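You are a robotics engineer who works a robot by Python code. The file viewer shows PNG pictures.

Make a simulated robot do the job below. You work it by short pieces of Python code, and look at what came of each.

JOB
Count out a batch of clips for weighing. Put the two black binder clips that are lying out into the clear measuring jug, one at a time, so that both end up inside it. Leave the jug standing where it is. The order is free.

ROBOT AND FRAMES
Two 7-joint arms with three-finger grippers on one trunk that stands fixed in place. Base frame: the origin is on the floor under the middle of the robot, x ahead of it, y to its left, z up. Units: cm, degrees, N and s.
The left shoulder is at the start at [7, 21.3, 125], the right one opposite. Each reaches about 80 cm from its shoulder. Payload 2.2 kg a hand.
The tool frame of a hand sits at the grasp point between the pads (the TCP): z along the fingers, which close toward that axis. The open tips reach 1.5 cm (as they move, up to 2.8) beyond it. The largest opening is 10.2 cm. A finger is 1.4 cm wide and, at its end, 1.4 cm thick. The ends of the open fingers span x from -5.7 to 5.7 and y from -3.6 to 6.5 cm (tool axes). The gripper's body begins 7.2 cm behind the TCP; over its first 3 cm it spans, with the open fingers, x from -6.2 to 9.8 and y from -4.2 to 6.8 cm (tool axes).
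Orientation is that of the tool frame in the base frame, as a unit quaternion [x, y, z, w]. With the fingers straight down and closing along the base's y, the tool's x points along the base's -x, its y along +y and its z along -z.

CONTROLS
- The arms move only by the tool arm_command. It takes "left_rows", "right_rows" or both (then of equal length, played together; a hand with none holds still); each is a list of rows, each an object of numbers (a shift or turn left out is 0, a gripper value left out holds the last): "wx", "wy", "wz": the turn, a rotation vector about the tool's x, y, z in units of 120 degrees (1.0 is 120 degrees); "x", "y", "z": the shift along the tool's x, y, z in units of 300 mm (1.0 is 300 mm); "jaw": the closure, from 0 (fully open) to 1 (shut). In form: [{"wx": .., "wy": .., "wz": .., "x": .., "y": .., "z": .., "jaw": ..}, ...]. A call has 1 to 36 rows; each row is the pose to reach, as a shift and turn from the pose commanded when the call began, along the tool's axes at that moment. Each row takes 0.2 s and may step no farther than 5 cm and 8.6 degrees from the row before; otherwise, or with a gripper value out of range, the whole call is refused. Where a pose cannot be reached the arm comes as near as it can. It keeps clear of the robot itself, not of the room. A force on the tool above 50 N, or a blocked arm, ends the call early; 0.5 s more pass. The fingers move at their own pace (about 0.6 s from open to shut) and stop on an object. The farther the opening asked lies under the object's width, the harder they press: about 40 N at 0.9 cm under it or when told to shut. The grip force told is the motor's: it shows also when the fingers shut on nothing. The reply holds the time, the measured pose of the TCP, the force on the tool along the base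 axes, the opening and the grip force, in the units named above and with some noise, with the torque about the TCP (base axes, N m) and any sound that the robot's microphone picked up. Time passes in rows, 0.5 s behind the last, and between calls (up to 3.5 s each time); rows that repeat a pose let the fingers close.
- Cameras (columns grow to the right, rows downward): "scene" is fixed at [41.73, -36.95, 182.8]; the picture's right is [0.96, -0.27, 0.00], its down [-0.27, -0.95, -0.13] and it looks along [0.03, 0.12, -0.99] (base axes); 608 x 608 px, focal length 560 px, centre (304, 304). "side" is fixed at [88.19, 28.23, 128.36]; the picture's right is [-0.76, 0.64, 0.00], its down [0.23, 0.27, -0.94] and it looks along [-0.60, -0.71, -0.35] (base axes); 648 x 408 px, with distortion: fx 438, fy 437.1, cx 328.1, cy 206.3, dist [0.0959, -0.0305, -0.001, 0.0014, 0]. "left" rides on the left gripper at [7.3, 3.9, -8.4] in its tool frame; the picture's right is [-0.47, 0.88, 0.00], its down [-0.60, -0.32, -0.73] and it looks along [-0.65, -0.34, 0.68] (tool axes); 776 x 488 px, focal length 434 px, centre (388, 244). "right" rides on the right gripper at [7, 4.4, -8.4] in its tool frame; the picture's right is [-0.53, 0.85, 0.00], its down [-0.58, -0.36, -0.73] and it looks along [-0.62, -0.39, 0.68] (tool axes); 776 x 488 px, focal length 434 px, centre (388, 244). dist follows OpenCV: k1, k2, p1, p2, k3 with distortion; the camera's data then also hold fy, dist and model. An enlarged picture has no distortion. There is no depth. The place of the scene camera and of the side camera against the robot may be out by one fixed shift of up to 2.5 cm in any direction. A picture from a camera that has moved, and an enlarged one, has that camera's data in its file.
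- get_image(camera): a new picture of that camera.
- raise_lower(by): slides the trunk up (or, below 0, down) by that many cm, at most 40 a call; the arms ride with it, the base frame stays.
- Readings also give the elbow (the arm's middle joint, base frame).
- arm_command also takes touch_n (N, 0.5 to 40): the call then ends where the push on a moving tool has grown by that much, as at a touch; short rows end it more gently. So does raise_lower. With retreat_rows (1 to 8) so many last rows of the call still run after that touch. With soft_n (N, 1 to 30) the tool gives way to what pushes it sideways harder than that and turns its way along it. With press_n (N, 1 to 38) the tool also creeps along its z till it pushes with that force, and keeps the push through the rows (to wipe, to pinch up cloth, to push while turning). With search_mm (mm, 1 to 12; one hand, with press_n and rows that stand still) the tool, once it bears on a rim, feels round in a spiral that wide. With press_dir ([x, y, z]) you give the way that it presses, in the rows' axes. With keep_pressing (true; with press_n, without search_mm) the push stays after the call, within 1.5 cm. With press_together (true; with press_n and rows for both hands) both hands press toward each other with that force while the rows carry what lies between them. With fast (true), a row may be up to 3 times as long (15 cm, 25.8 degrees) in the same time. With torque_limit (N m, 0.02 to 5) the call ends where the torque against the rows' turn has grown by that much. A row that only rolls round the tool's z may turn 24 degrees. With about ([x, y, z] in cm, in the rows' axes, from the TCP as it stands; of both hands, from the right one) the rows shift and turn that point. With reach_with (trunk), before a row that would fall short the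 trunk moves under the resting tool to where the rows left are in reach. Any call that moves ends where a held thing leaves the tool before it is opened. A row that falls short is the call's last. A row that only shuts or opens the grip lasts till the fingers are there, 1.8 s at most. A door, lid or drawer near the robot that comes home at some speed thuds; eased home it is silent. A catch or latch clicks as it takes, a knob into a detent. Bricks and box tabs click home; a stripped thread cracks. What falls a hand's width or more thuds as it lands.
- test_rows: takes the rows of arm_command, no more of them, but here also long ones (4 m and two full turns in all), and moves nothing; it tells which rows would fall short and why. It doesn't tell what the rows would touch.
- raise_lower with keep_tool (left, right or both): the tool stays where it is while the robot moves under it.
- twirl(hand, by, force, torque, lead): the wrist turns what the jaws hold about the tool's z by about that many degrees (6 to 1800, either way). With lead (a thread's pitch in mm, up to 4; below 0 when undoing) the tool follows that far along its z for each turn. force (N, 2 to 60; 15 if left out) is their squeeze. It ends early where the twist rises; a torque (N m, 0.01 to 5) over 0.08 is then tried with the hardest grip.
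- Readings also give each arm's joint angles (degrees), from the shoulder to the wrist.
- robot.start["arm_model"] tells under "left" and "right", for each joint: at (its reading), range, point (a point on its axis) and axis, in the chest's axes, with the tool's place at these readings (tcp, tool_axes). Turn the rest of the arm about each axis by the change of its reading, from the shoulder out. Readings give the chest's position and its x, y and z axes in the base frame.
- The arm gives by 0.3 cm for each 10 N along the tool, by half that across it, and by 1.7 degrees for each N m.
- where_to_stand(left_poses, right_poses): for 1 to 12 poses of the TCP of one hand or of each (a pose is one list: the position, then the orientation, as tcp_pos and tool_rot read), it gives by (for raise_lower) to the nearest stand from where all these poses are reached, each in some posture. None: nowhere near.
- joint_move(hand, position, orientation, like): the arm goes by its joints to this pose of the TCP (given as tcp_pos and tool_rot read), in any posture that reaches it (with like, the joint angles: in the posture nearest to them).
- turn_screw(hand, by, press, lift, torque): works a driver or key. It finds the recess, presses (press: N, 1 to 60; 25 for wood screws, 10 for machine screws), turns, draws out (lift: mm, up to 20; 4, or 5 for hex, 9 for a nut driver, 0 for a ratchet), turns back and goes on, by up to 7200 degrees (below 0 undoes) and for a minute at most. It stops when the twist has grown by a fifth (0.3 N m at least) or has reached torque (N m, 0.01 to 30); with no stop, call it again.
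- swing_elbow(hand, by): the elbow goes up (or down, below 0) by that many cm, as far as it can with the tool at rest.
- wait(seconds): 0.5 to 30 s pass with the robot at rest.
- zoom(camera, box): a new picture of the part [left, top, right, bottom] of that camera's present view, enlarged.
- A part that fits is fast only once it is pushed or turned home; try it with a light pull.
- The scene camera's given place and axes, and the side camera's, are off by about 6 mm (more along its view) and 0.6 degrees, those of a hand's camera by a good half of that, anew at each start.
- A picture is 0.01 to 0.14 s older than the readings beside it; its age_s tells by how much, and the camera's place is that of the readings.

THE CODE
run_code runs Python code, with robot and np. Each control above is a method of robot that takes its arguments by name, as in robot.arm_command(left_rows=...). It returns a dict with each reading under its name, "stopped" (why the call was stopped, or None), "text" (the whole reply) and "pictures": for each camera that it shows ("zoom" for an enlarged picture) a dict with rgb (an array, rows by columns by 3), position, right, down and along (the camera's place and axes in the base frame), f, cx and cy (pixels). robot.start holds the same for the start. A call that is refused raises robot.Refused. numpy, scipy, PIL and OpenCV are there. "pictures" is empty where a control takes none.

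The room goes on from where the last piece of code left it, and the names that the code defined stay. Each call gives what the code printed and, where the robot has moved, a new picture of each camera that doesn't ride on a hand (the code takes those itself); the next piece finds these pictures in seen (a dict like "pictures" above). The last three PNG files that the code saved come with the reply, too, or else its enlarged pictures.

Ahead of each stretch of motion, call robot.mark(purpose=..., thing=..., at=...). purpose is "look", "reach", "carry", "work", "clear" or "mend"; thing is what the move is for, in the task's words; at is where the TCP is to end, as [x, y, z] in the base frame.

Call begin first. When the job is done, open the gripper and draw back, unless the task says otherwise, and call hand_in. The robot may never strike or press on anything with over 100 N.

Request:
begin()

```text
The code runs in /workdir/runs/start0.
t: 0.0
left_tcp_pos: [41.16, -3.15, 125.54]
left_tool_rot: [-0.001, 1.0, 0.0, 0.0]
left_force: [1.3, 0.1, -0.7]
left_moment: [0.0, -0.01, 0.0]
left_opening: 10.01
left_grasp_force: 0.1
left_joint angles: [111.6, 6.6, -75.0, 82.2, -69.9, 109.2, -98.1]
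left_elbow: [34.76, 22.22, 136.83]
right_tcp_pos: [29.12, -43.98, 125.41]
right_tool_rot: [-0.001, 1.0, -0.001, 0.0]
right_force: [0.0, -0.5, 0.1]
right_moment: [-0.03, 0.03, 0.04]
right_opening: 9.97
right_grasp_force: 0.1
right_joint angles: [103.8, -6.8, 58.3, 109.2, 63.8, 115.2, 67.6]
right_elbow: [35.91, -19.9, 133.67]
trunk travel left (down, up): [-78.7, 15.3]
chest position: [0.02, -0.02, 124.9]
chest axes: [[1.0, 0.0002, 0.0], [-0.0002, 1.0, 0.0], [0.0, 0.0, 1.0]]
at 0 s; pictures: scene, side
```

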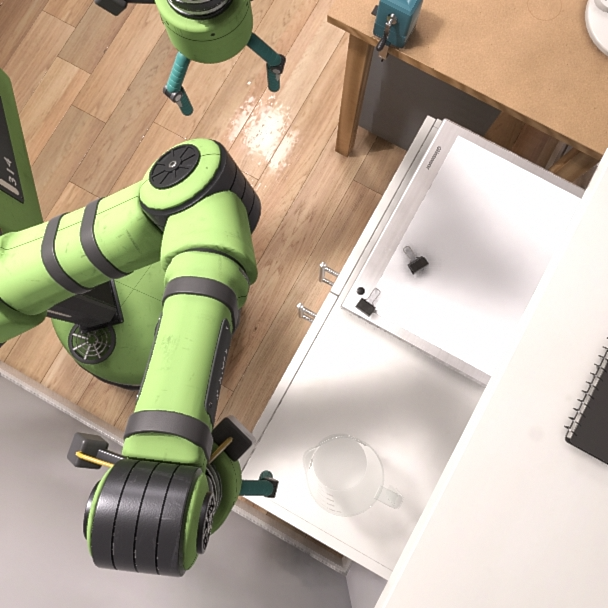

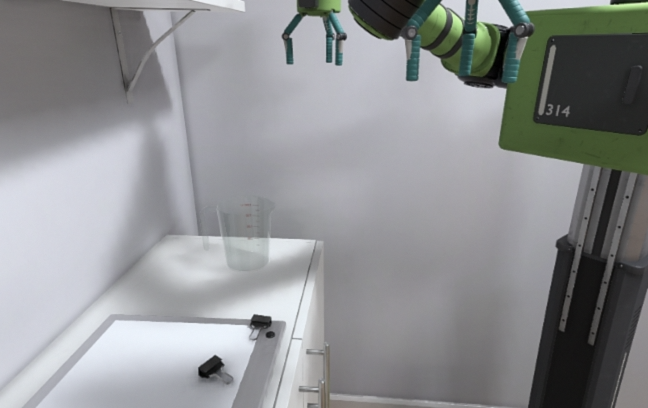

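```python
from PIL import Image
import json
print({k:(v if k not in('pictures',) else None) for k,v in robot.start.items()})
for k,v in robot.start['pictures'].items():
    print(k,{a:b for a,b in v.items() if a!='rgb'})
Z={}
def zoom(cam,box,name):
    r=robot.zoom(camera=cam,box=box)
    p=r['pictures']['zoom']; Z[name]=p
    Image.fromarray(p['rgb']).save(name+'.png')
    print(name,p['rgb'].shape,{a:b for a,b in p.items() if a!='rgb'})
    return p
zoom('scene',[335,225,445,335],'sc_clips')
zoom('side',[180,295,295,400],'si_clips')
zoom('scene',[285,410,415,540],'sc_jug')
```

```text
{'stopped': None, 'text': 't: 0.0\nleft_tcp_pos: [41.16, -3.15, 125.54]\nleft_tool_rot: [-0.001, 1.0, 0.0, 0.0]\nleft_force: [1.3, 0.1, -0.7]\nleft_moment: [0.0, -0.01, 0.0]\nleft_opening: 10.01\nleft_grasp_force: 0.1\nleft_joint angles: [111.6, 6.6, -75.0, 82.2, -69.9, 109.2, -98.1]\nleft_elbow: [34.76, 22.22, 136.83]\nright_tcp_pos: [29.12, -43.98, 125.41]\nright_tool_rot: [-0.001, 1.0, -0.001, 0.0]\nright_force: [0.0, -0.5, 0.1]\nright_moment: [-0.03, 0.03, 0.04]\nright_opening: 9.97\nright_grasp_force: 0.1\nright_joint angles: [103.8, -6.8, 58.3, 109.2, 63.8, 115.2, 67.6]\nright_elbow: [35.91, -19.9, 133.67]\ntrunk travel left (down, up): [-78.7, 15.3]\nchest position: [0.02, -0.02, 124.9]\nchest axes: [[1.0, 0.0002, 0.0], [-0.0002, 1.0, 0.0], [0.0, 0.0, 1.0]]', 't': 0.0, 'left_tcp_pos': [41.16, -3.15, 125.54], 'left_tool_rot': [-0.001, 1.0, 0.0, 0.0], 'left_force': [1.3, 0.1, -0.7], 'left_moment': [0.0, -0.01, 0.0], 'left_opening': 10.01, 'left_grasp_force': 0.1, 'left_joint angles': [111.6, 6.6, -75.0, 82.2, -69.9, 109.2, -98.1], 'left_elbow': [34.76, 22.22, 136.83], 'right_tcp_pos': [29.12, -43.98, 125.41], 'right_tool_rot': [-0.001, 1.0, -0.001, 0.0], 'right_force': [0.0, -0.5,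 0.1], 'right_moment': [-0.03, 0.03, 0.04], 'right_opening': 9.97, 'right_grasp_force': 0.1, 'right_joint angles': [103.8, -6.8, 58.3, 109.2, 63.8, 115.2, 67.6], 'right_elbow': [35.91, -19.9, 133.67], 'trunk travel left (down, up)': [-78.7, 15.3], 'chest position': [0.02, -0.02, 124.9], 'chest axes': [[1.0, 0.0002, 0.0], [-0.0002, 1.0, 0.0], [0.0, 0.0, 1.0]], 'pictures': None, 'arm_model': {'left': {'at': [111.65, 6.61, -74.99, 82.17, -69.89, 109.2, -98.09], 'range': [[-66.0, 170.0], [-23.0, 147.0], [-147.0, 147.0], [2.0, 144.0], [-164.0, 164.0], [-115.0, 115.0], [-172.0, 172.0]], 'point': [[7.0, 14.62, 0.0], [7.0, 21.33, 0.0], [15.35, 22.37, 3.32], [34.87, 22.04, 11.86], [38.69, 14.42, 15.72], [41.21, -3.28, 21.95], [41.21, -3.28, 16.45]], 'axis': [[0.0, -1.0, 0.0], [-0.3689, 0.0, 0.9295], [-0.9233, -0.1152, -0.3664], [0.384, -0.2572, -0.8868], [-0.1336, 0.9348, -0.329], [0.9899, 0.1415, -0.0001], [0.0, 0.0001, 1.0]], 'slides': [False, False, False, False, False, False, False], 'tcp': [41.21, -3.28, 0.6], 'tool_axes': [[-1.0, -0.0007, 0.0], [-0.0007, 1.0, -0.0001], [0.0, -0.0001, -1.0]]}, 'right': {'at': [103.8, -6.8, 58.28, 109.23, 63.82, 115.16, 67.6], 'range': [[-66.0, 170.0], [-23.0, 147.0], [-147.0, 147.0], [2.0, 144.0], [-164.0, 164.0], [-115.0, 115.0], [-172.0, 172.0]], 'point': [[7.0, -14.62, 0.0], [7.0, -21.33, 0.0], [15.73, -20.26, 2.14], [36.01, -20.18, 8.68], [35.53, -28.11, 13.63], [29.03, -43.95, 21.71], [29.03, -43.96, 16.21]], 'axis': [[0.0, -1.0, 0.0], [0.2385, 0.0, -0.9711], [0.9643, 0.1185, 0.2368], [0.2634, -0.522, -0.8112], [-0.3435, -0.8365, 0.4268], [0.9252, -0.3796, 0.0007], [0.0, -0.0019, -1.0]], 'slides': [False, False, False, False, False, False, False], 'tcp': [29.03, -43.99, 0.36], 'tool_axes': [[-1.0, -0.0015, 0.0], [-0.0015, 1.0, -0.0019],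 [0.0, -0.0019, -1.0]]}}}
scene {'position': array([ 41.73, -36.95, 182.8 ]), 'right': array([ 0.962 , -0.2731,  0.    ]), 'down': array([-0.2709, -0.9543, -0.1263]), 'along': array([ 0.0345,  0.1215, -0.992 ]), 'f': 559.6, 'cx': 304.0, 'cy': 304.0, 'age_s': 0.097}
right {'position': array([ 22.04, -39.59, 133.63]), 'right': array([ 0.5319,  0.8468, -0.0026]), 'down': array([ 0.5779, -0.3608,  0.732 ]), 'along': array([ 0.6189, -0.3909, -0.6813]), 'f': 434.1, 'cx': 388.0, 'cy': 244.0, 'age_s': 0.114}
left {'position': array([ 33.86,   0.46, 134.21]), 'right': array([ 4.637e-01,  8.860e-01, -7.000e-04]), 'down': array([ 0.6044, -0.3157,  0.7314]), 'along': array([ 0.6478, -0.3395, -0.6819]), 'f': 434.1, 'cx': 388.0, 'cy': 244.0, 'age_s': 0.102}
side {'position': array([ 88.19,  28.23, 128.36]), 'right': array([-0.7644,  0.6448,  0.    ]), 'down': array([ 0.2286,  0.271 , -0.935 ]), 'along': array([-0.6029, -0.7147, -0.3546]), 'f': 438.0, 'cx': 328.1, 'cy': 206.3, 'fy': 437.1, 'dist': array([ 0.0959, -0.0305, -0.001 ,  0.0014,  0.    ]), 'model': 'radial', 'age_s': 0.125}
sc_clips (608, 608, 3) {'position': array([ 41.73, -36.95, 182.8 ]), 'right': array([ 0.962 , -0.2731,  0.    ]), 'down': array([-0.2709, -0.9543, -0.1263]), 'along': array([ 0.0345,  0.1215, -0.992 ]), 'f': 3093.3, 'cx': -171.3, 'cy': 436.7, 'age_s': 0.097}
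si_clips (411, 648, 3) {'position': array([ 88.19,  28.23, 128.36]), 'right': array([-0.7644,  0.6448,  0.    ]), 'down': array([ 0.2286,  0.271 , -0.935 ]), 'along': array([-0.6029, -0.7147, -0.3546]), 'f': 1743.4, 'cx': 680.2, 'cy': -349.9, 'age_s': 0.125}
sc_jug (608, 608, 3) {'position': array([ 41.73, -36.95, 182.8 ]), 'right': array([ 0.962 , -0.2731,  0.    ]), 'down': array([-0.2709, -0.9543, -0.1263]), 'along': array([ 0.0345,  0.1215, -0.992 ]), 'f': 2617.4, 'cx': 88.9, 'cy': -495.8, 'age_s': 0.097}
at 0 s; pictures: sc_clips.png, si_clips.png, sc_jug.png
```

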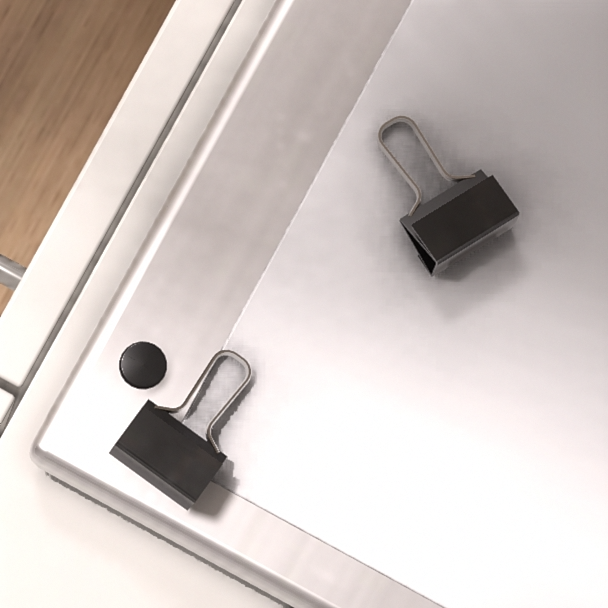

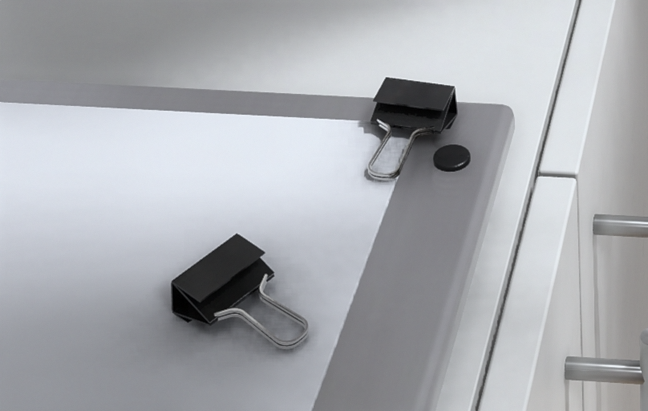

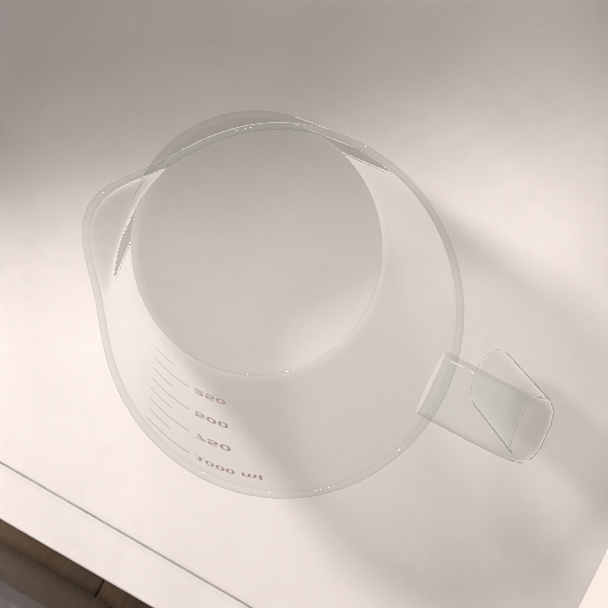

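```python
zoom('side',[180,180,300,290],'si_jug')
P={}
def img(cam,name):
    r=robot.get_image(camera=cam)
    p=r['pictures'][cam]; Z[name]=p
    Image.fromarray(p['rgb']).save(name+'.png')
    print(name,{a:b for a,b in p.items() if a!='rgb'})
    return p
img('left','l0');img('right','r0')
Z['scene']=robot.start['pictures']['scene'];Z['side']=robot.start['pictures']['side']
import cv2
def ray(p,u,v):
    if 'dist' in p:
        K=np.array([[p['f'],0,p['cx']],[0,p['fy'],p['cy']],[0,0,1]])
        x,y=cv2.undistortPoints(np.array([[[u,v]]],float),K,np.array(p['dist']))[0,0]
    else:
        x=(u-p['cx'])/p['f'];y=(v-p['cy'])/p['f']
    d=np.array(p['along'])+x*np.array(p['right'])+y*np.array(p['down'])
    return np.array(p['position'],float),d/np.linalg.norm(d)
def tri(*obs):
    A=np.zeros((3,3));b=np.zeros(3);R=[]
    for n,u,v in obs:
        o,d=ray(Z[n],u,v);M=np.eye(3)-np.outer(d,d);A+=M;b+=M@o;R.append((o,M))
    X=np.linalg.solve(A,b)
    return X.round(2),[round(float(np.linalg.norm(M@(X-o))),2) for o,M in R]
def onz(n,u,v,z):
    o,d=ray(Z[n],u,v);return (o+d*(z-o[2])/d[2]).round(2)
def proj(n,X):
    p=Z[n];d=np.array(X)-p['position'];x=d@p['right']/(d@p['along']);y=d@p['down']/(d@p['along'])
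    if 'dist' in p:
        k=p['dist'];r2=x*x+y*y;s=1+k[0]*r2+k[1]*r2*r2
        x,y=x*s+2*k[2]*x*y+k[3]*(r2+2*x*x),y*s+k[2]*(r2+2*y*y)+2*k[3]*x*y
    return np.array([p['cx']+p['f']*x,p['cy']+p.get('fy',p['f'])*y]).round(1)
print('button',tri(('sc_clips',143,365),('si_clips',452,155)))
print('clipA loop end',tri(('sc_clips',394,120),('si_clips',298,343)))
print('clipB loop end',tri(('sc_clips',236,353),('si_clips',381,177)))
print('pad corner',tri(('sc_clips',33,456),('si_clips',512,107)))
```

```text
si_jug (411, 648, 3) {'position': array([ 88.19,  28.23, 128.36]), 'right': array([-0.7644,  0.6448,  0.    ]), 'down': array([ 0.2286,  0.271 , -0.935 ]), 'along': array([-0.6029, -0.7147, -0.3546]), 'f': 1636.2, 'cx': 650.3, 'cy': 98.2, 'age_s': 0.125}
l0 {'position': array([ 33.86,   0.46, 134.21]), 'right': array([ 4.637e-01,  8.860e-01, -7.000e-04]), 'down': array([ 0.6044, -0.3157,  0.7314]), 'along': array([ 0.6478, -0.3395, -0.6819]), 'f': 434.1, 'cx': 388.0, 'cy': 244.0, 'age_s': 0.102}
r0 {'position': array([ 22.04, -39.59, 133.63]), 'right': array([ 0.5319,  0.8468, -0.0026]), 'down': array([ 0.5779, -0.3608,  0.732 ]), 'along': array([ 0.6189, -0.3909, -0.6813]), 'f': 434.1, 'cx': 388.0, 'cy': 244.0, 'age_s': 0.114}
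button (array([ 55.84, -25.15,  82.04]), [0.0, 0.0])
clipA loop end (array([ 66.22, -19.52,  82.03]), [0.01, 0.01])
clipB loop end (array([ 58.94, -25.65,  82.15]), [0.06, 0.06])
pad corner (array([ 51.53, -26.98,  81.48]), [0.04, 0.04])
at 0 s; pictures: si_jug.png, l0.png, r0.png
```

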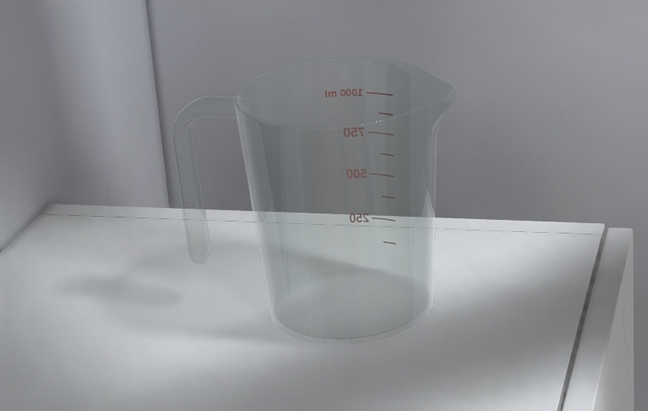

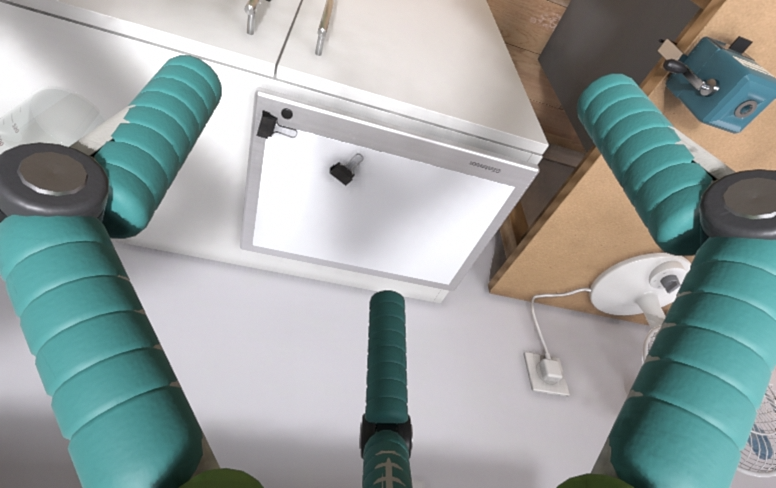

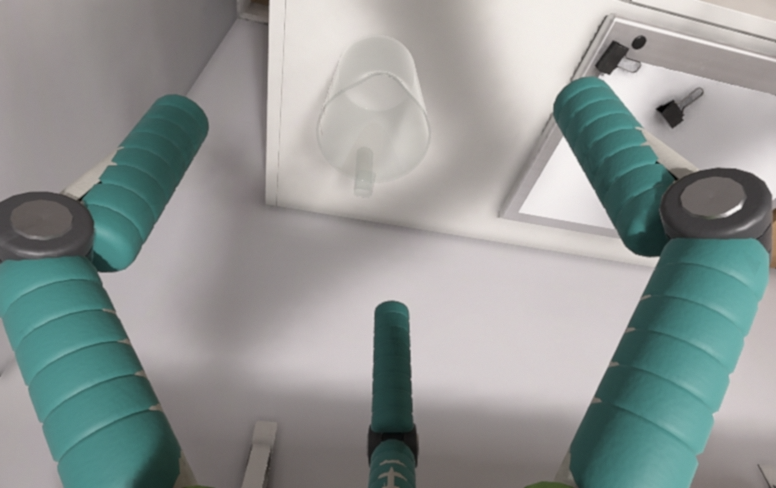

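```python
zoom('left',[245,85,385,195],'l_clips')
zoom('right',[580,15,730,140],'r_clips')
zoom('right',[280,25,470,205],'r_jug')
```

```text
l_clips (488, 776, 3) {'position': array([ 33.86,   0.46, 134.21]), 'right': array([ 4.637e-01,  8.860e-01, -7.000e-04]), 'down': array([ 0.6044, -0.3157,  0.7314]), 'along': array([ 0.6478, -0.3395, -0.6819]), 'f': 1925.9, 'cx': 711.9, 'cy': 705.4, 'age_s': 0.102}
r_clips (488, 776, 3) {'position': array([ 22.04, -39.59, 133.63]), 'right': array([ 0.5319,  0.8468, -0.0026]), 'down': array([ 0.5779, -0.3608,  0.732 ]), 'along': array([ 0.6189, -0.3909, -0.6813]), 'f': 1694.7, 'cx': -654.4, 'cy': 894.0, 'age_s': 0.114}
r_jug (488, 776, 3) {'position': array([ 22.04, -39.59, 133.63]), 'right': array([ 0.5319,  0.8468, -0.0026]), 'down': array([ 0.5779, -0.3608,  0.732 ]), 'along': array([ 0.6189, -0.3909, -0.6813]), 'f': 1176.9, 'cx': 423.2, 'cy': 593.7, 'age_s': 0.114}
at 0 s; pictures: l_clips.png, r_clips.png, r_jug.png
```

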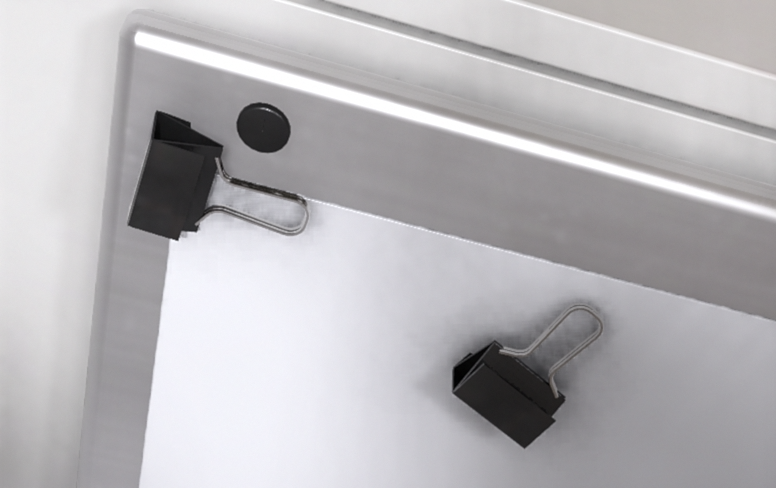

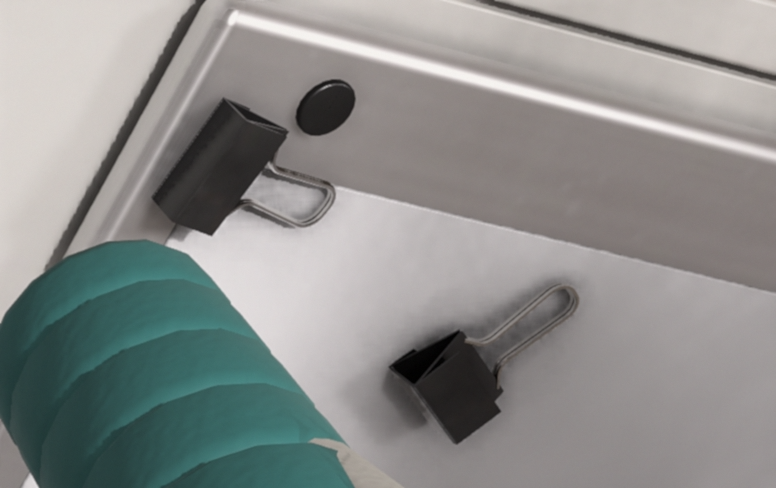

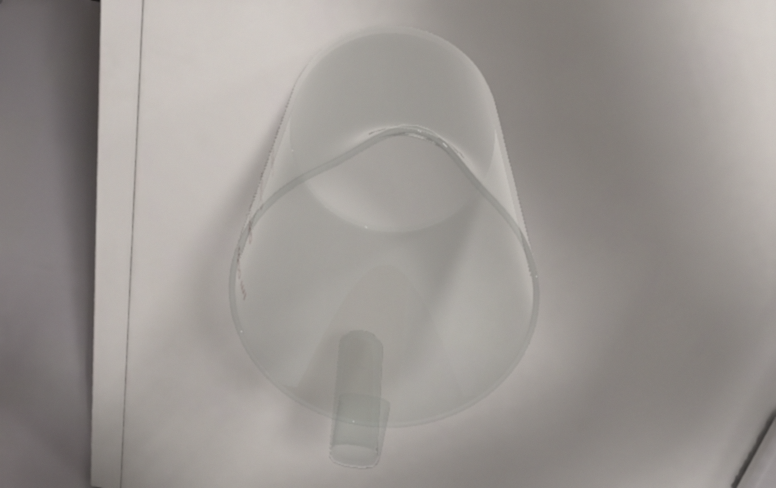

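```python
pts={
'button':[('sc_clips',143,365),('si_clips',452,155),('l_clips',263,129),('r_clips',325,109)],
'Aloop':[('sc_clips',394,120),('si_clips',298,343),('l_clips',594,311),('r_clips',571,290)],
'Bloop':[('sc_clips',236,353),('si_clips',381,177),('l_clips',305,217),('r_clips',326,207)],
# A top plate corners
'A_back_l':[('sc_clips',437,263),('si_clips',237,234),('l_clips',452,391),('r_clips',414,385)],
'A_back_r':[('sc_clips',520,212),('si_clips',171,281),('l_clips',524,448),('r_clips',456,444)],
'A_front_l':[('sc_clips',411,225),('si_clips',266,251),('l_clips',482,362),('r_clips',459,350)],
'A_front_r':[('sc_clips',494,175),('si_clips',197,302),('l_clips',556,420),('r_clips',501,410)],
'A_mouth_l':[('sc_clips',400,220),('si_clips',275,273),('l_clips',496,340),('r_clips',461,330)],
'A_mouth_r':[('sc_clips',482,170),('si_clips',209,324),('l_clips',566,397)],
'B_back_l':[('sc_clips',110,452),('si_clips',455,86),('l_clips',151,139),('r_clips',223,98)],
}
for k,o in pts.items():
    print(k,'fixed',tri(*o[:2]),'hand',tri(*o[2:]) if len(o)>3 else None,'all',tri(*o))
zoom('scene',[350,280,390,320],'sc_B')
zoom('side',[240,305,285,345],'si_B')
zoom('scene',[395,240,435,280],'sc_A')
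```

```text
button fixed (array([ 55.84, -25.15,  82.04]), [0.0, 0.0]) hand (array([ 55.13, -26.04,  81.69]), [0.34, 0.34]) all (array([ 55.47, -25.72,  81.57]), [0.75, 0.04, 0.66, 0.37])
Aloop fixed (array([ 66.22, -19.52,  82.03]), [0.01, 0.01]) hand (array([ 65.38, -20.39,  81.88]), [0.3, 0.3]) all (array([ 65.91, -20.07,  81.54]), [0.74, 0.06, 0.7, 0.25])
Bloop fixed (array([ 58.94, -25.65,  82.15]), [0.06, 0.06]) hand (array([ 58.11, -26.62,  82.  ]), [0.36, 0.36]) all (array([ 58.56, -26.27,  81.71]), [0.8, 0.13, 0.75, 0.36])
A_back_l fixed (array([ 65.85, -24.72,  83.47]), [0.03, 0.03]) hand (array([ 65.09, -25.57,  83.37]), [0.32, 0.32]) all (array([ 65.56, -25.28,  83.07]), [0.7, 0.1, 0.67, 0.3])
A_back_r fixed (array([ 68.95, -23.85,  83.51]), [0.03, 0.03]) hand (array([ 68.21, -24.71,  83.43]), [0.31, 0.31]) all (array([ 68.7 , -24.41,  83.11]), [0.69, 0.1, 0.66, 0.3])
A_front_l fixed (array([ 65.41, -23.26,  83.36]), [0.01, 0.01]) hand (array([ 64.63, -24.12,  83.22]), [0.31, 0.31]) all (array([ 65.11, -23.82,  82.93]), [0.71, 0.08, 0.68, 0.29])
A_front_r fixed (array([ 68.59, -22.43,  83.29]), [0.06, 0.06]) hand (array([ 67.8 , -23.22,  83.21]), [0.29, 0.29]) all (array([ 68.32, -22.94,  82.88]), [0.66, 0.12, 0.66, 0.24])
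A_mouth_l fixed (array([ 65.31, -22.88,  82.51]), [0.0, 0.0]) hand (array([ 64.67, -23.69,  82.28]), [0.32, 0.32]) all (array([ 65.05, -23.4 ,  82.09]), [0.66, 0.05, 0.62, 0.31])
A_mouth_r fixed (array([ 68.44, -22.02,  82.47]), [0.02, 0.02]) hand None all (array([ 68.13, -22.43,  82.08]), [0.6, 0.16, 0.67])
B_back_l fixed (array([ 53.87, -27.75,  83.23]), [0.04, 0.04]) hand (array([ 53.22, -28.74,  82.29]), [0.03, 0.03]) all (array([ 53.42, -28.37,  82.57]), [0.85, 0.15, 0.35, 0.51])
sc_B (608, 608, 3) {'position': array([ 41.73, -36.95, 182.8 ]), 'right': array([ 0.962 , -0.2731,  0.    ]), 'down': array([-0.2709, -0.9543, -0.1263]), 'along': array([ 0.0345,  0.1215, -0.992 ]), 'f': 8506.5, 'cx': -699.2, 'cy': 364.8, 'age_s': 0.097}
si_B (411, 648, 3) {'position': array([ 88.19,  28.23, 128.36]), 'right': array([-0.7644,  0.6448,  0.    ]), 'down': array([ 0.2286,  0.271 , -0.935 ]), 'along': array([-0.6029, -0.7147, -0.3546]), 'f': 4549.8, 'cx': 1000.5, 'cy': -1020.5, 'age_s': 0.125}
sc_A (608, 608, 3) {'position': array([ 41.73, -36.95, 182.8 ]), 'right': array([ 0.962 , -0.2731,  0.    ]), 'down': array([-0.2709, -0.9543, -0.1263]), 'along': array([ 0.0345,  0.1215, -0.992 ]), 'f': 8506.5, 'cx': -1383.2, 'cy': 972.8, 'age_s': 0.097}
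at 0 s; pictures: sc_B.png, si_B.png, sc_A.png
```

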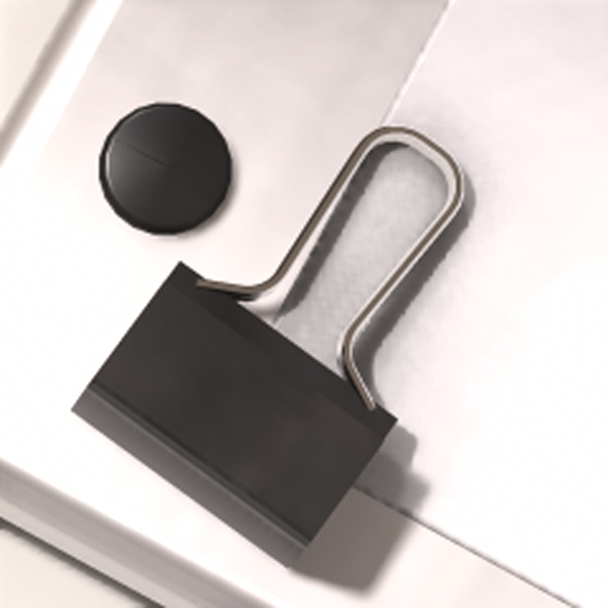

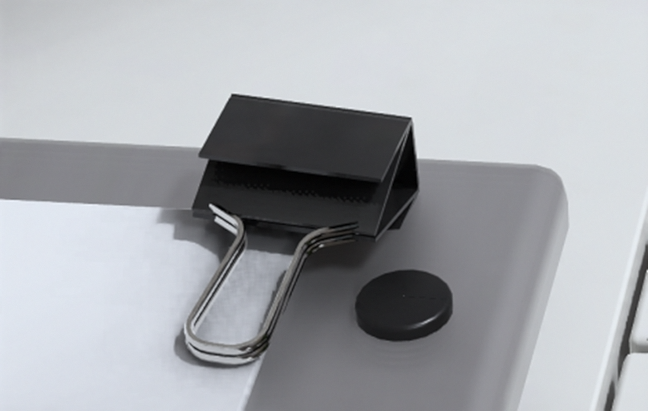

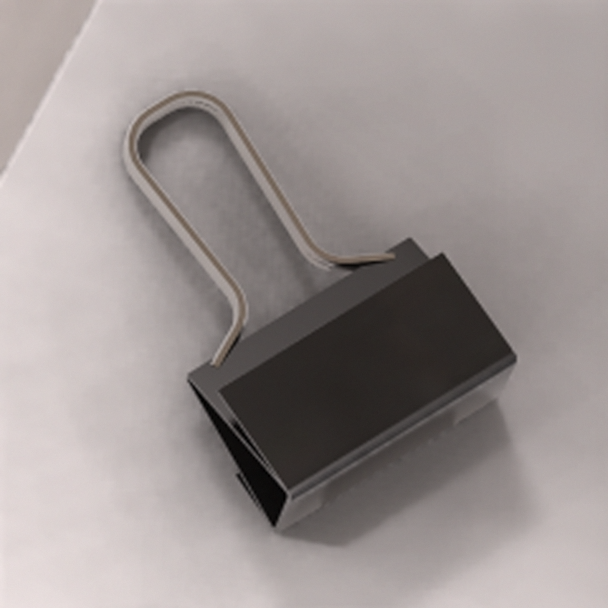

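```python
zoom('side',[390,0,545,95],'si_Lf')
zoom('side',[265,0,375,72],'si_Rf')
zoom('scene',[150,0,300,150],'sc_Lf')
```

```text
si_Lf (411, 648, 3) {'position': array([ 88.19,  28.23, 128.36]), 'right': array([-0.7644,  0.6448,  0.    ]), 'down': array([ 0.2286,  0.271 , -0.935 ]), 'along': array([-0.6029, -0.7147, -0.3546]), 'f': 1886.1, 'cx': -260.4, 'cy': 873.9, 'age_s': 0.125}
si_Rf (411, 648, 3) {'position': array([ 88.19,  28.23, 128.36]), 'right': array([-0.7644,  0.6448,  0.    ]), 'down': array([ 0.2286,  0.271 , -0.935 ]), 'along': array([-0.6029, -0.7147, -0.3546]), 'f': 2590.2, 'cx': 371.6, 'cy': 1197.9, 'age_s': 0.125}
sc_Lf (608, 608, 3) {'position': array([ 41.73, -36.95, 182.8 ]), 'right': array([ 0.962 , -0.2731,  0.    ]), 'down': array([-0.2709, -0.9543, -0.1263]), 'along': array([ 0.0345,  0.1215, -0.992 ]), 'f': 2268.4, 'cx': 624.2, 'cy': 1232.2, 'age_s': 0.097}
at 0 s; pictures: si_Lf.png, si_Rf.png, sc_Lf.png
```

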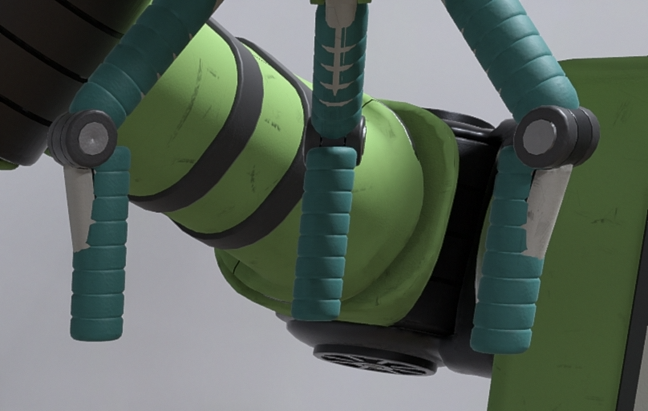

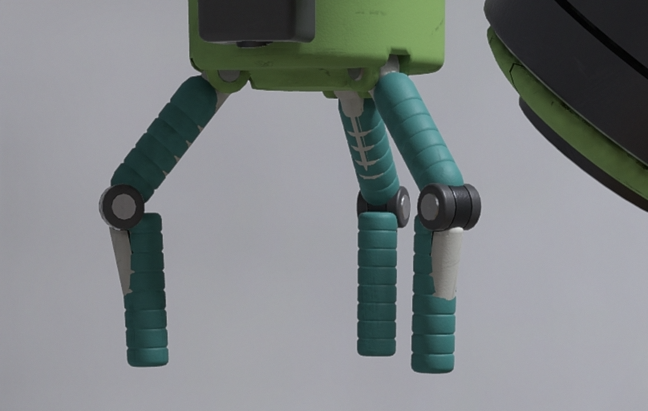

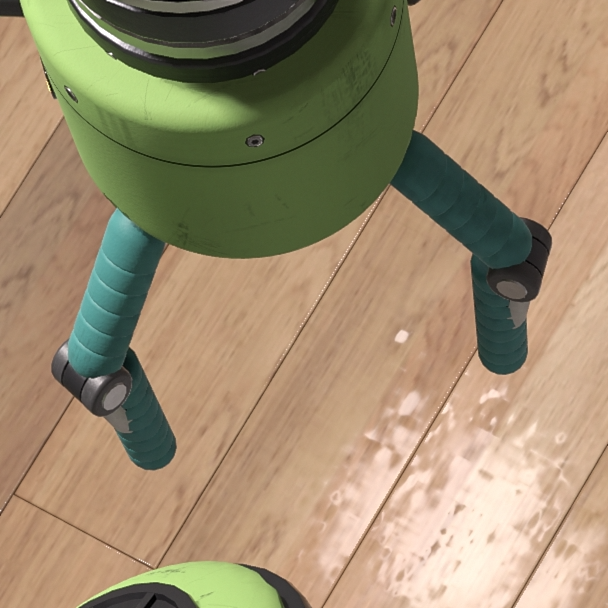

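```python
zoom('side',[0,0,280,176],'si_shelf')
zoom('scene',[225,440,305,520],'sc_Rf')
zoom('side',[30,200,360,408],'si_cab')
```

```text
si_shelf (411, 648, 3) {'position': array([ 88.19,  28.23, 128.36]), 'right': array([-0.7644,  0.6448,  0.    ]), 'down': array([ 0.2286,  0.271 , -0.935 ]), 'along': array([-0.6029, -0.7147, -0.3546]), 'f': 1036.8, 'cx': 753.5, 'cy': 479.1, 'age_s': 0.125}
sc_Rf (608, 608, 3) {'position': array([ 41.73, -36.95, 182.8 ]), 'right': array([ 0.962 , -0.2731,  0.    ]), 'down': array([-0.2709, -0.9543, -0.1263]), 'along': array([ 0.0345,  0.1215, -0.992 ]), 'f': 4253.2, 'cx': 600.4, 'cy': -1033.6, 'age_s': 0.097}
si_cab (411, 648, 3) {'position': array([ 88.19,  28.23, 128.36]), 'right': array([-0.7644,  0.6448,  0.    ]), 'down': array([ 0.2286,  0.271 , -0.935 ]), 'along': array([-0.6029, -0.7147, -0.3546]), 'f': 877.8, 'cx': 581.1, 'cy': 12.5, 'age_s': 0.125}
at 0 s; pictures: si_shelf.png, sc_Rf.png, si_cab.png
```

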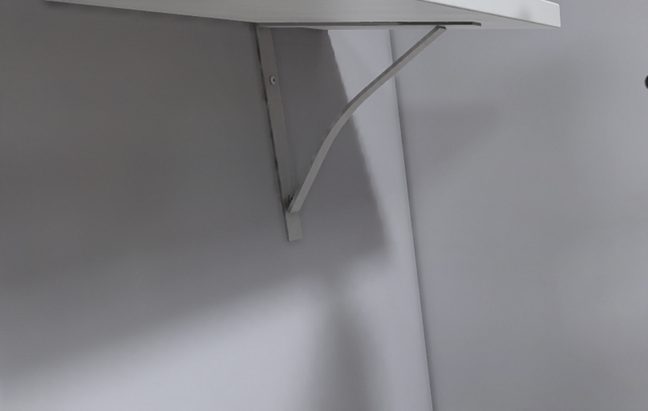

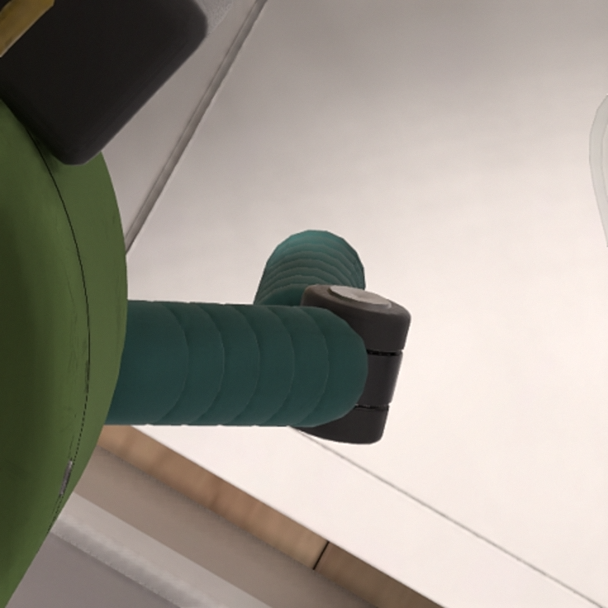

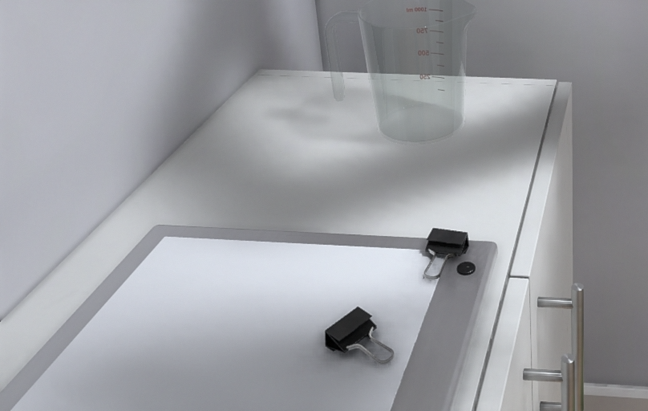

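```python
from scipy.spatial.transform import Rotation as Rot
from scipy.optimize import least_squares
S=robot.start
def tips(pos,q,op,ext=1.5):
    R=Rot.from_quat(q).as_matrix();r=op/2+0.7
    return [np.array(pos)+R@np.array([r*np.cos(a),r*np.sin(a),ext]) for a in np.radians([90,210,330])]
TL=tips(S['left_tcp_pos'],S['left_tool_rot'],10.1);TR=tips(S['right_tcp_pos'],S['right_tool_rot'],10.1)
print(np.round(TL,2),np.round(TR,2))
print('L+x',tri(('sc_Lf',503,352),('si_Lf',96,339)),'L-x',tri(('sc_Lf',153,449),('si_Lf',316,318)),'R+x',tri(('sc_Rf',315,279),('si_Rf',148,365)))
for t in TR: print(proj('r0',t))
for t in TL: print(proj('l0',t))
known=[('sc_Lf',503,352,TL[1]),('sc_Lf',153,449,TL[2]),('sc_Rf',315,279,TR[1]),
('si_Lf',96,339,TL[1]),('si_Lf',316,318,TL[2]),('si_Lf',501,351,TL[0]),('si_Rf',148,365,TR[1]),('si_Rf',376,355,TR[2]),('si_Rf',433,372,TR[0])]
# overlay finger model on hand pictures
def draw_f(n,pos,q,op,ext,scale=2):
    im=cv2.resize(Z[n]['rgb'].copy(),None,fx=scale,fy=scale,interpolation=cv2.INTER_CUBIC)
    R=Rot.from_quat(q).as_matrix()
    for e in (ext,ext-2):
      for t in tips(pos,q,op,e):
        c=np.array([proj(n,t+R@np.array([.7*np.cos(a),.7*np.sin(a),0])) for a in np.linspace(0,6.283,40)])*scale
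        cv2.polylines(im,[c.round().astype(np.int32)],True,(255,0,0),1)
    Image.fromarray(im).save(n+'_o.png')
draw_f('r0',S['right_tcp_pos'],S['right_tool_rot'],10.1,1.5)
draw_f('l0',S['left_tcp_pos'],S['left_tool_rot'],10.1,1.5)
```

```text
[[ 41.15   2.6  124.04]
 [ 46.15  -6.02 124.04]
 [ 36.19  -6.03 124.04]] [[ 29.11 -38.23 123.9 ]
 [ 34.11 -46.85 123.92]
 [ 24.15 -46.87 123.92]]
L+x (array([ 47.29,  -5.39, 123.89]), [0.08, 0.08]) L-x (array([ 37.27,  -5.43, 123.91]), [0.0, 0.0]) R+x (array([ 35.3 , -45.88, 123.69]), [0.11, 0.11])
[592.5  97.8]
[395.6 307.6]
[185.7 112.2]
[597.8  96.7]
[387.2 295.6]
[197.6  81.6]
at 0 s; pictures: r0_o.png, l0_o.png
```

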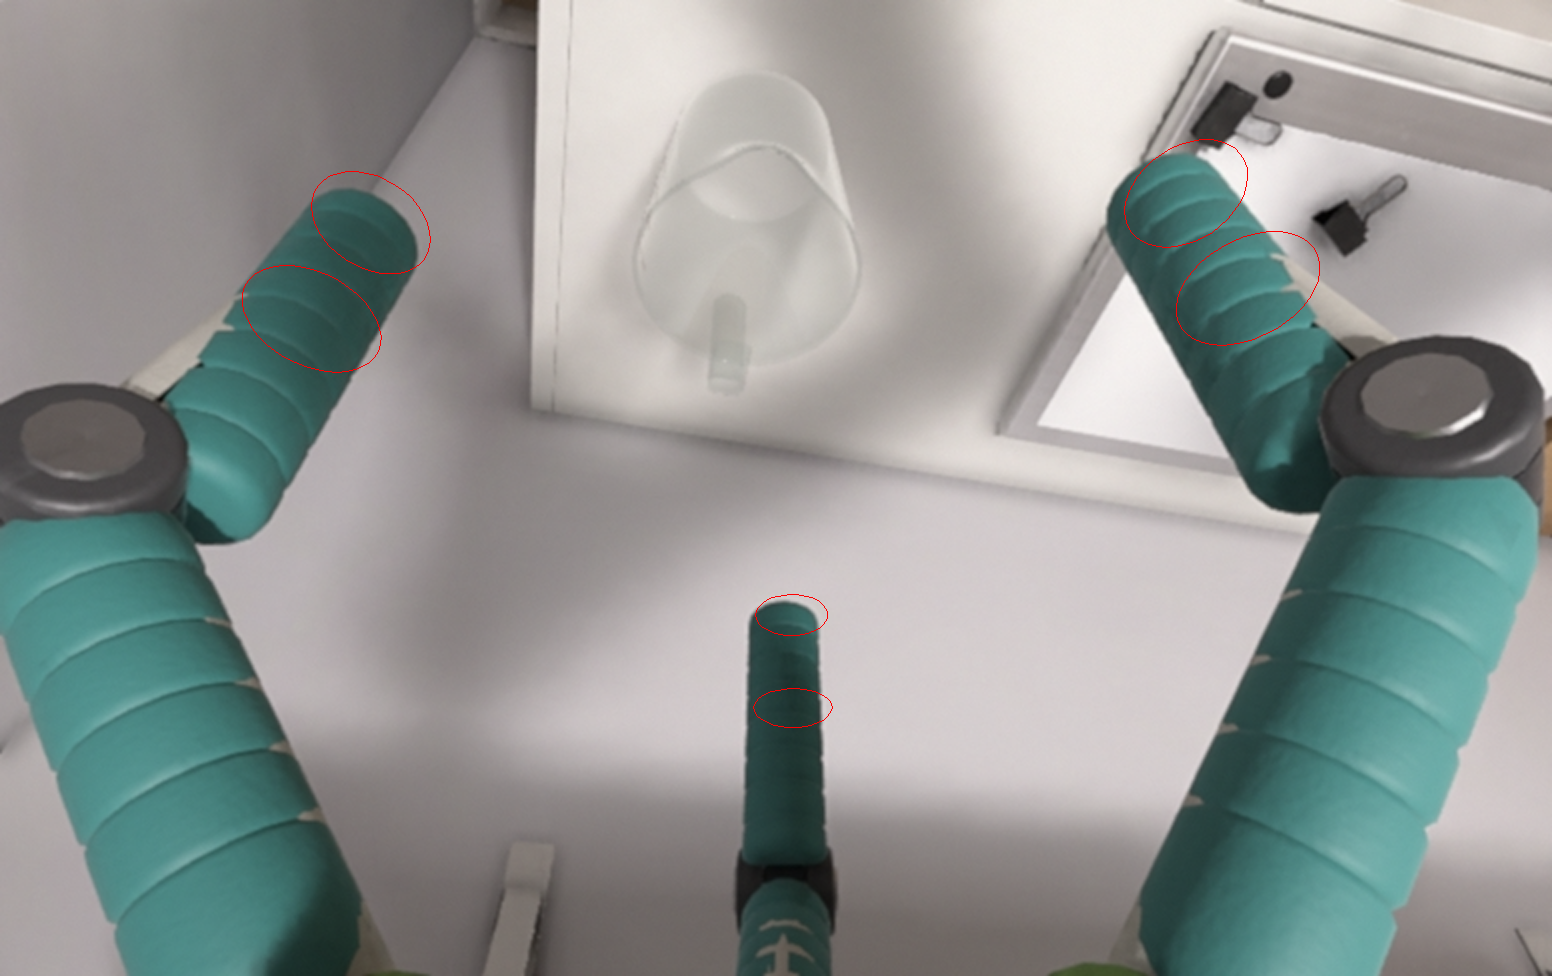

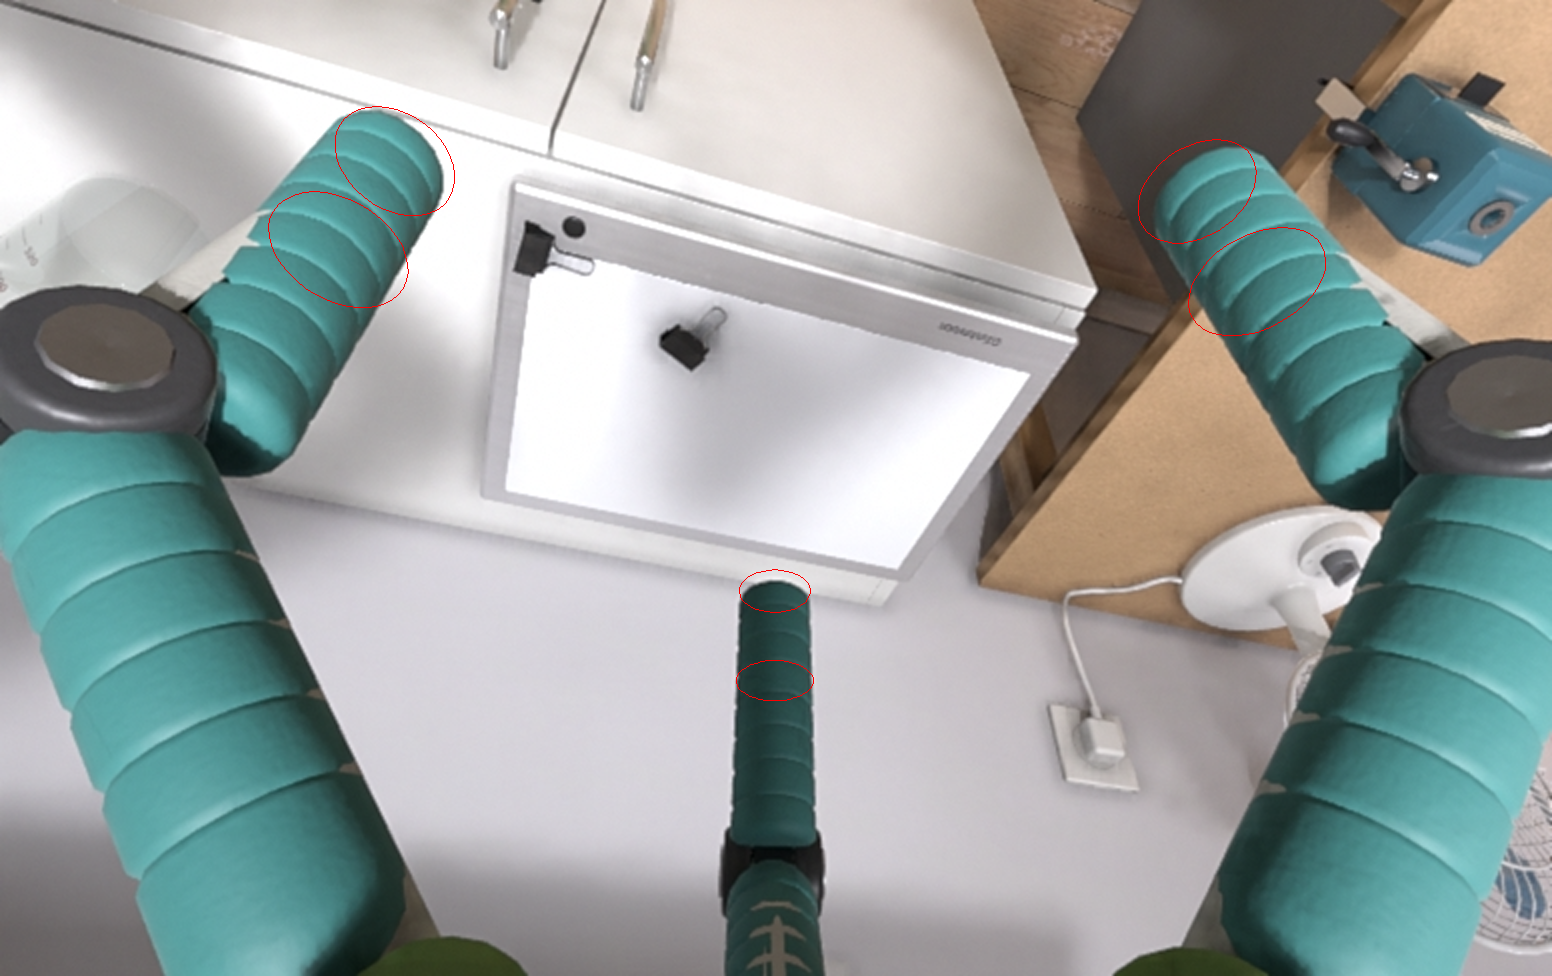

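```python
def camof(n):
    return 'scene' if n.startswith('sc') else 'side' if n.startswith('si') else 'left' if n[0]=='l' else 'right'
CAL={c:np.zeros(6) for c in('scene','side','left','right')};SH=np.zeros(3)
ray0=ray
def cam(n):
    p=Z[n];c=camof(n);k=CAL[c]
    M=np.array([p['right'],p['down'],p['along']],float).T
    o=np.array(p['position'],float)+M@k[:3]+(SH if c in('scene','side') else 0)
    return o,M@Rot.from_rotvec(np.radians(k[3:])).as_matrix()
def rays(n,uv):
    p=Z[n];o,M=cam(n);uv=np.atleast_2d(np.array(uv,float))
    d=np.c_[(uv[:,0]+.5-p['cx'])/p['f'],(uv[:,1]+.5-p['cy'])/p['f'],np.ones(len(uv))]@M.T
    return o,d/np.linalg.norm(d,axis=1)[:,None]
def proj(n,X):
    p=Z[n];o,M=cam(n);d=(np.array(X)-o)@M
    return np.stack([p['cx']-.5+p['f']*d[...,0]/d[...,2],p['cy']-.5+p['f']*d[...,1]/d[...,2]],-1)
def tri(*obs,raw=False):
    A=np.zeros((3,3));b=np.zeros(3);R=[]
    for n,u,v in obs:
        o,d=rays(n,[u,v]);d=d[0];M=np.eye(3)-np.outer(d,d);A+=M;b+=M@o;R.append((o,M))
    X=np.linalg.solve(A,b)
    if raw: return np.concatenate([M@(X-o) for o,M in R])
    return X.round(2),[round(float(np.linalg.norm(M@(X-o))),2) for o,M in R]
def onz(n,u,v,z):
    o,d=rays(n,[u,v]);d=d[0];return (o+d*(z-o[2])/d[2]).round(2)
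def sil_res(n,uv,pos,q,op,ext,idx):
    o,d=rays(n,uv);R=Rot.from_quat(q).as_matrix();t=tips(pos,q,op,ext)[idx]
    o=(o-t)@R;d=d@R
    s0=-(d[:,:2]@o[:2])/np.sum(d[:,:2]**2,1)
    s=s0[:,None]+np.linspace(-2,2,201)[None]
    Pp=o+s[...,None]*d[:,None,:]
    a=np.hypot(Pp[...,0],Pp[...,1])-0.49;b=Pp[...,2]+0.2
    sd=np.hypot(np.maximum(a,0),np.maximum(b,0))+np.minimum(np.maximum(a,b),0)-0.2
    return sd.min(1)
def teal_contour(n):
    im=Z[n]['rgb'].astype(float);s=((im[...,1]+im[...,2])/2-im[...,0])/(im.mean(2)+10)
    m=(s>0.28).astype(np.uint8)
    cs,_=cv2.findContours(m,cv2.RETR_EXTERNAL,cv2.CHAIN_APPROX_NONE)
    return np.concatenate([c[:,0] for c in cs if len(c)>60])
SIL=[]
for n,h,boxes in(('r0','right',[(540,60,660,122),(360,290,420,370),(120,80,220,142)]),('l0','left',[(565,60,690,125),(360,280,420,360),(120,45,235,103)])):
    c=teal_contour(n)
    for i,(a,b,cc,d) in enumerate(boxes):
        u=c[(c[:,0]>a)&(c[:,0]<cc)&(c[:,1]>b)&(c[:,1]<d)];u=u[::max(1,len(u)//15)]
        SIL.append((n,u,S[h+'_tcp_pos'],S[h+'_tool_rot'],10.05,1.5,i))
pts.pop('B_back_l')
pts.update({'B_back_l':[('sc_B',91,385),('si_B',411,119),('l_clips',151,139),('r_clips',246,120)][:3],
'B_back_r':[('sc_B',307,542),('si_B',232,95),('l_clips',127,225)],
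'B_mouth_l':[('sc_B',180,261),('si_B',376,238),('l_clips',223,146),('r_clips',289,132)],
'B_mouth_r':[('sc_B',397,419),('si_B',191,212),('l_clips',198,231)],
'B_bot_l':[('sc_B',71,409),('si_B',419,190),('l_clips',157,110)]})
TL=tips(S['left_tcp_pos'],S['left_tool_rot'],10.05);TR=tips(S['right_tcp_pos'],S['right_tool_rot'],10.05)
def setx(x):
    global SH
    for i,c in enumerate(CAL):CAL[c]=x[6*i:6*i+6]
    SH=x[24:27]
def res(x):
    setx(x);r=[x[:12]/np.tile([.4,.4,.6,.4,.4,.4],2),x[12:24]/0.22,x[24:]/1.5]
    for n,u,v,X in known:
        o,d=rays(n,[u,v]);d=d[0];r.append(((X-o)-d*((X-o)@d))/0.1)
    for o in pts.values(): r.append(tri(*o,raw=True)/0.08)
    for s in SIL:r.append(sil_res(*s)/0.06)
    return np.concatenate(r)
sol=least_squares(res,np.zeros(27),diff_step=None,x_scale=1,max_nfev=30);setx(sol.x);xcal=sol.x
print(sol.cost,{k:v.round(2) for k,v in CAL.items()},SH.round(2))
print([round(float(np.abs(sil_res(*s)).mean()),3) for s in SIL])
for k,o in pts.items():print(k,tri(*o))
# jug
rim={'sc_jug':[(463,300),(440,214),(390,165),(340,140),(400,443),(340,484),(280,497),(200,480),(140,432),(106,350)],
'r_jug':[(229,285),(240,335),(280,392),(420,424),(480,398),(525,345),(540,290)],
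'si_jug':[(234,100),(270,70),(340,57),(275,124),(330,128)]}
def rr(x,D):
    out=[]
    for n,uv in D.items():
        a=np.linspace(0,2*np.pi,2000);C=proj(n,np.c_[x[0]+x[3]*np.cos(a),x[1]+x[3]*np.sin(a),x[2]+0*a])
        for u in uv: out.append(np.linalg.norm(C-u,axis=1).min())
    return out
s=least_squares(rr,[44,-55,95,6.2],args=(rim,));print('rim',s.x.round(2),np.round(s.fun,1))
base={'sc_jug':[(382,250),(255,377),(133,250),(345,340),(170,342)],'r_jug':[(390,33),(290,125),(495,130),(390,232)],'si_jug':[(275,312),(350,339),(430,305)]}
s=least_squares(rr,[44,-55,81,5],args=(base,));print('base',s.x.round(2),np.round(s.fun,1))
print('spout',tri(('sc_jug',87,208),('si_jug',455,92),('r_jug',411,127)))
for z in (128,130,132,134,136):
    print(z,onz('scene',607,150,z),onz('scene',378,607,z),onz('si_shelf',560,4,z),onz('si_shelf',560,26,z-2))
print('cab',[onz('scene',u,v,80.8) for u,v in((428,116),(235,475))],[onz('si_cab',u,v,80.8) for u,v in((258,70),(571,83),(0,320))])
```

```text
217.85156929523134 {'scene': array([ 0.05,  0.19, -0.28,  0.04, -0.03, -0.05]), 'side': array([ 0.15,  0.1 , -0.1 ,  0.01, -0.11,  0.1 ]), 'left': array([-0.04, -0.24,  0.58, -0.33, -0.11, -0.04]), 'right': array([ 0.23, -0.02, -0.11,  0.46, -0.23,  0.08])} [-1.04 -0.71  0.27]
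[0.028, 0.081, 0.031, 0.184, 0.074, 0.055]
button (array([ 54.85, -25.92,  82.11]), [0.03, 0.04, 0.07, 0.04])
Aloop (array([ 65.18, -20.34,  82.09]), [0.09, 0.03, 0.09, 0.03])
Bloop (array([ 57.92, -26.48,  82.24]), [0.07, 0.04, 0.05, 0.05])
A_back_l (array([ 64.85, -25.5 ,  83.58]), [0.0, 0.01, 0.02, 0.02])
A_back_r (array([ 67.95, -24.65,  83.62]), [0.02, 0.02, 0.04, 0.01])
A_front_l (array([ 64.4 , -24.06,  83.45]), [0.04, 0.01, 0.04, 0.01])
A_front_r (array([ 67.58, -23.19,  83.39]), [0.01, 0.06, 0.04, 0.05])
A_mouth_l (array([ 64.33, -23.64,  82.62]), [0.03, 0.03, 0.03, 0.02])
A_mouth_r (array([ 67.44, -22.8 ,  82.56]), [0.02, 0.0, 0.02])
B_back_l (array([ 53.06, -28.32,  83.49]), [0.04, 0.03, 0.05])
B_back_r (array([ 55.  , -30.82,  83.53]), [0.04, 0.02, 0.04])
B_mouth_l (array([ 54.64, -27.09,  82.56]), [0.04, 0.03, 0.05, 0.08])
B_mouth_r (array([ 56.59, -29.63,  82.56]), [0.04, 0.02, 0.05])
B_bot_l (array([ 52.95, -28.38,  81.99]), [0.04, 0.02, 0.06])
rim [ 42.54 -54.34  94.43   5.95] [2.7 5.  1.7 5.2 5.1 1.8 1.1 3.6 3.6 2.1 1.9 2.9 1.4 1.  0.3 1.2 2.6 1.1
 0.4 0.6 0.5 1. ]
base [ 42.64 -54.44  80.3    4.84] [0.8 2.1 2.7 1.1 2.2 1.  3.1 1.5 0.4 2.5 0.5 3.2]
spout (array([ 37.29, -49.59,  94.38]), [0.06, 0.03, 0.05])
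128 [ 77.09 -24.21 128.  ] [ 41.5  -60.39 128.  ] [ 91.48  35.12 128.  ] [113.63  72.91 126.  ]
130 [ 75.78 -24.71 130.  ] [ 41.47 -59.57 130.  ] [ 76.25   9.24 130.  ] [ 93.02  37.77 128.  ]
132 [ 74.46 -25.2  132.  ] [ 41.44 -58.76 132.  ] [ 61.03 -16.65 132.  ] [ 72.41   2.63 130.  ]
134 [ 73.15 -25.69 134.  ] [ 41.41 -57.95 134.  ] [ 45.8  -42.54 134.  ] [ 51.8  -32.51 132.  ]
136 [ 71.83 -26.19 136.  ] [ 41.38 -57.13 136.  ] [ 30.58 -68.42 136.  ] [ 31.18 -67.65 134.  ]
cab [array([77.26,  3.32, 80.8 ]), array([ 24.13, -51.49,  80.8 ])] [array([ 52.03, -79.82,  80.8 ]), array([ 23.29, -50.2 ,  80.8 ]), array([ 86.09, -45.76,  80.8 ])]
at 0 s; pictures: none, as the robot has not moved
```

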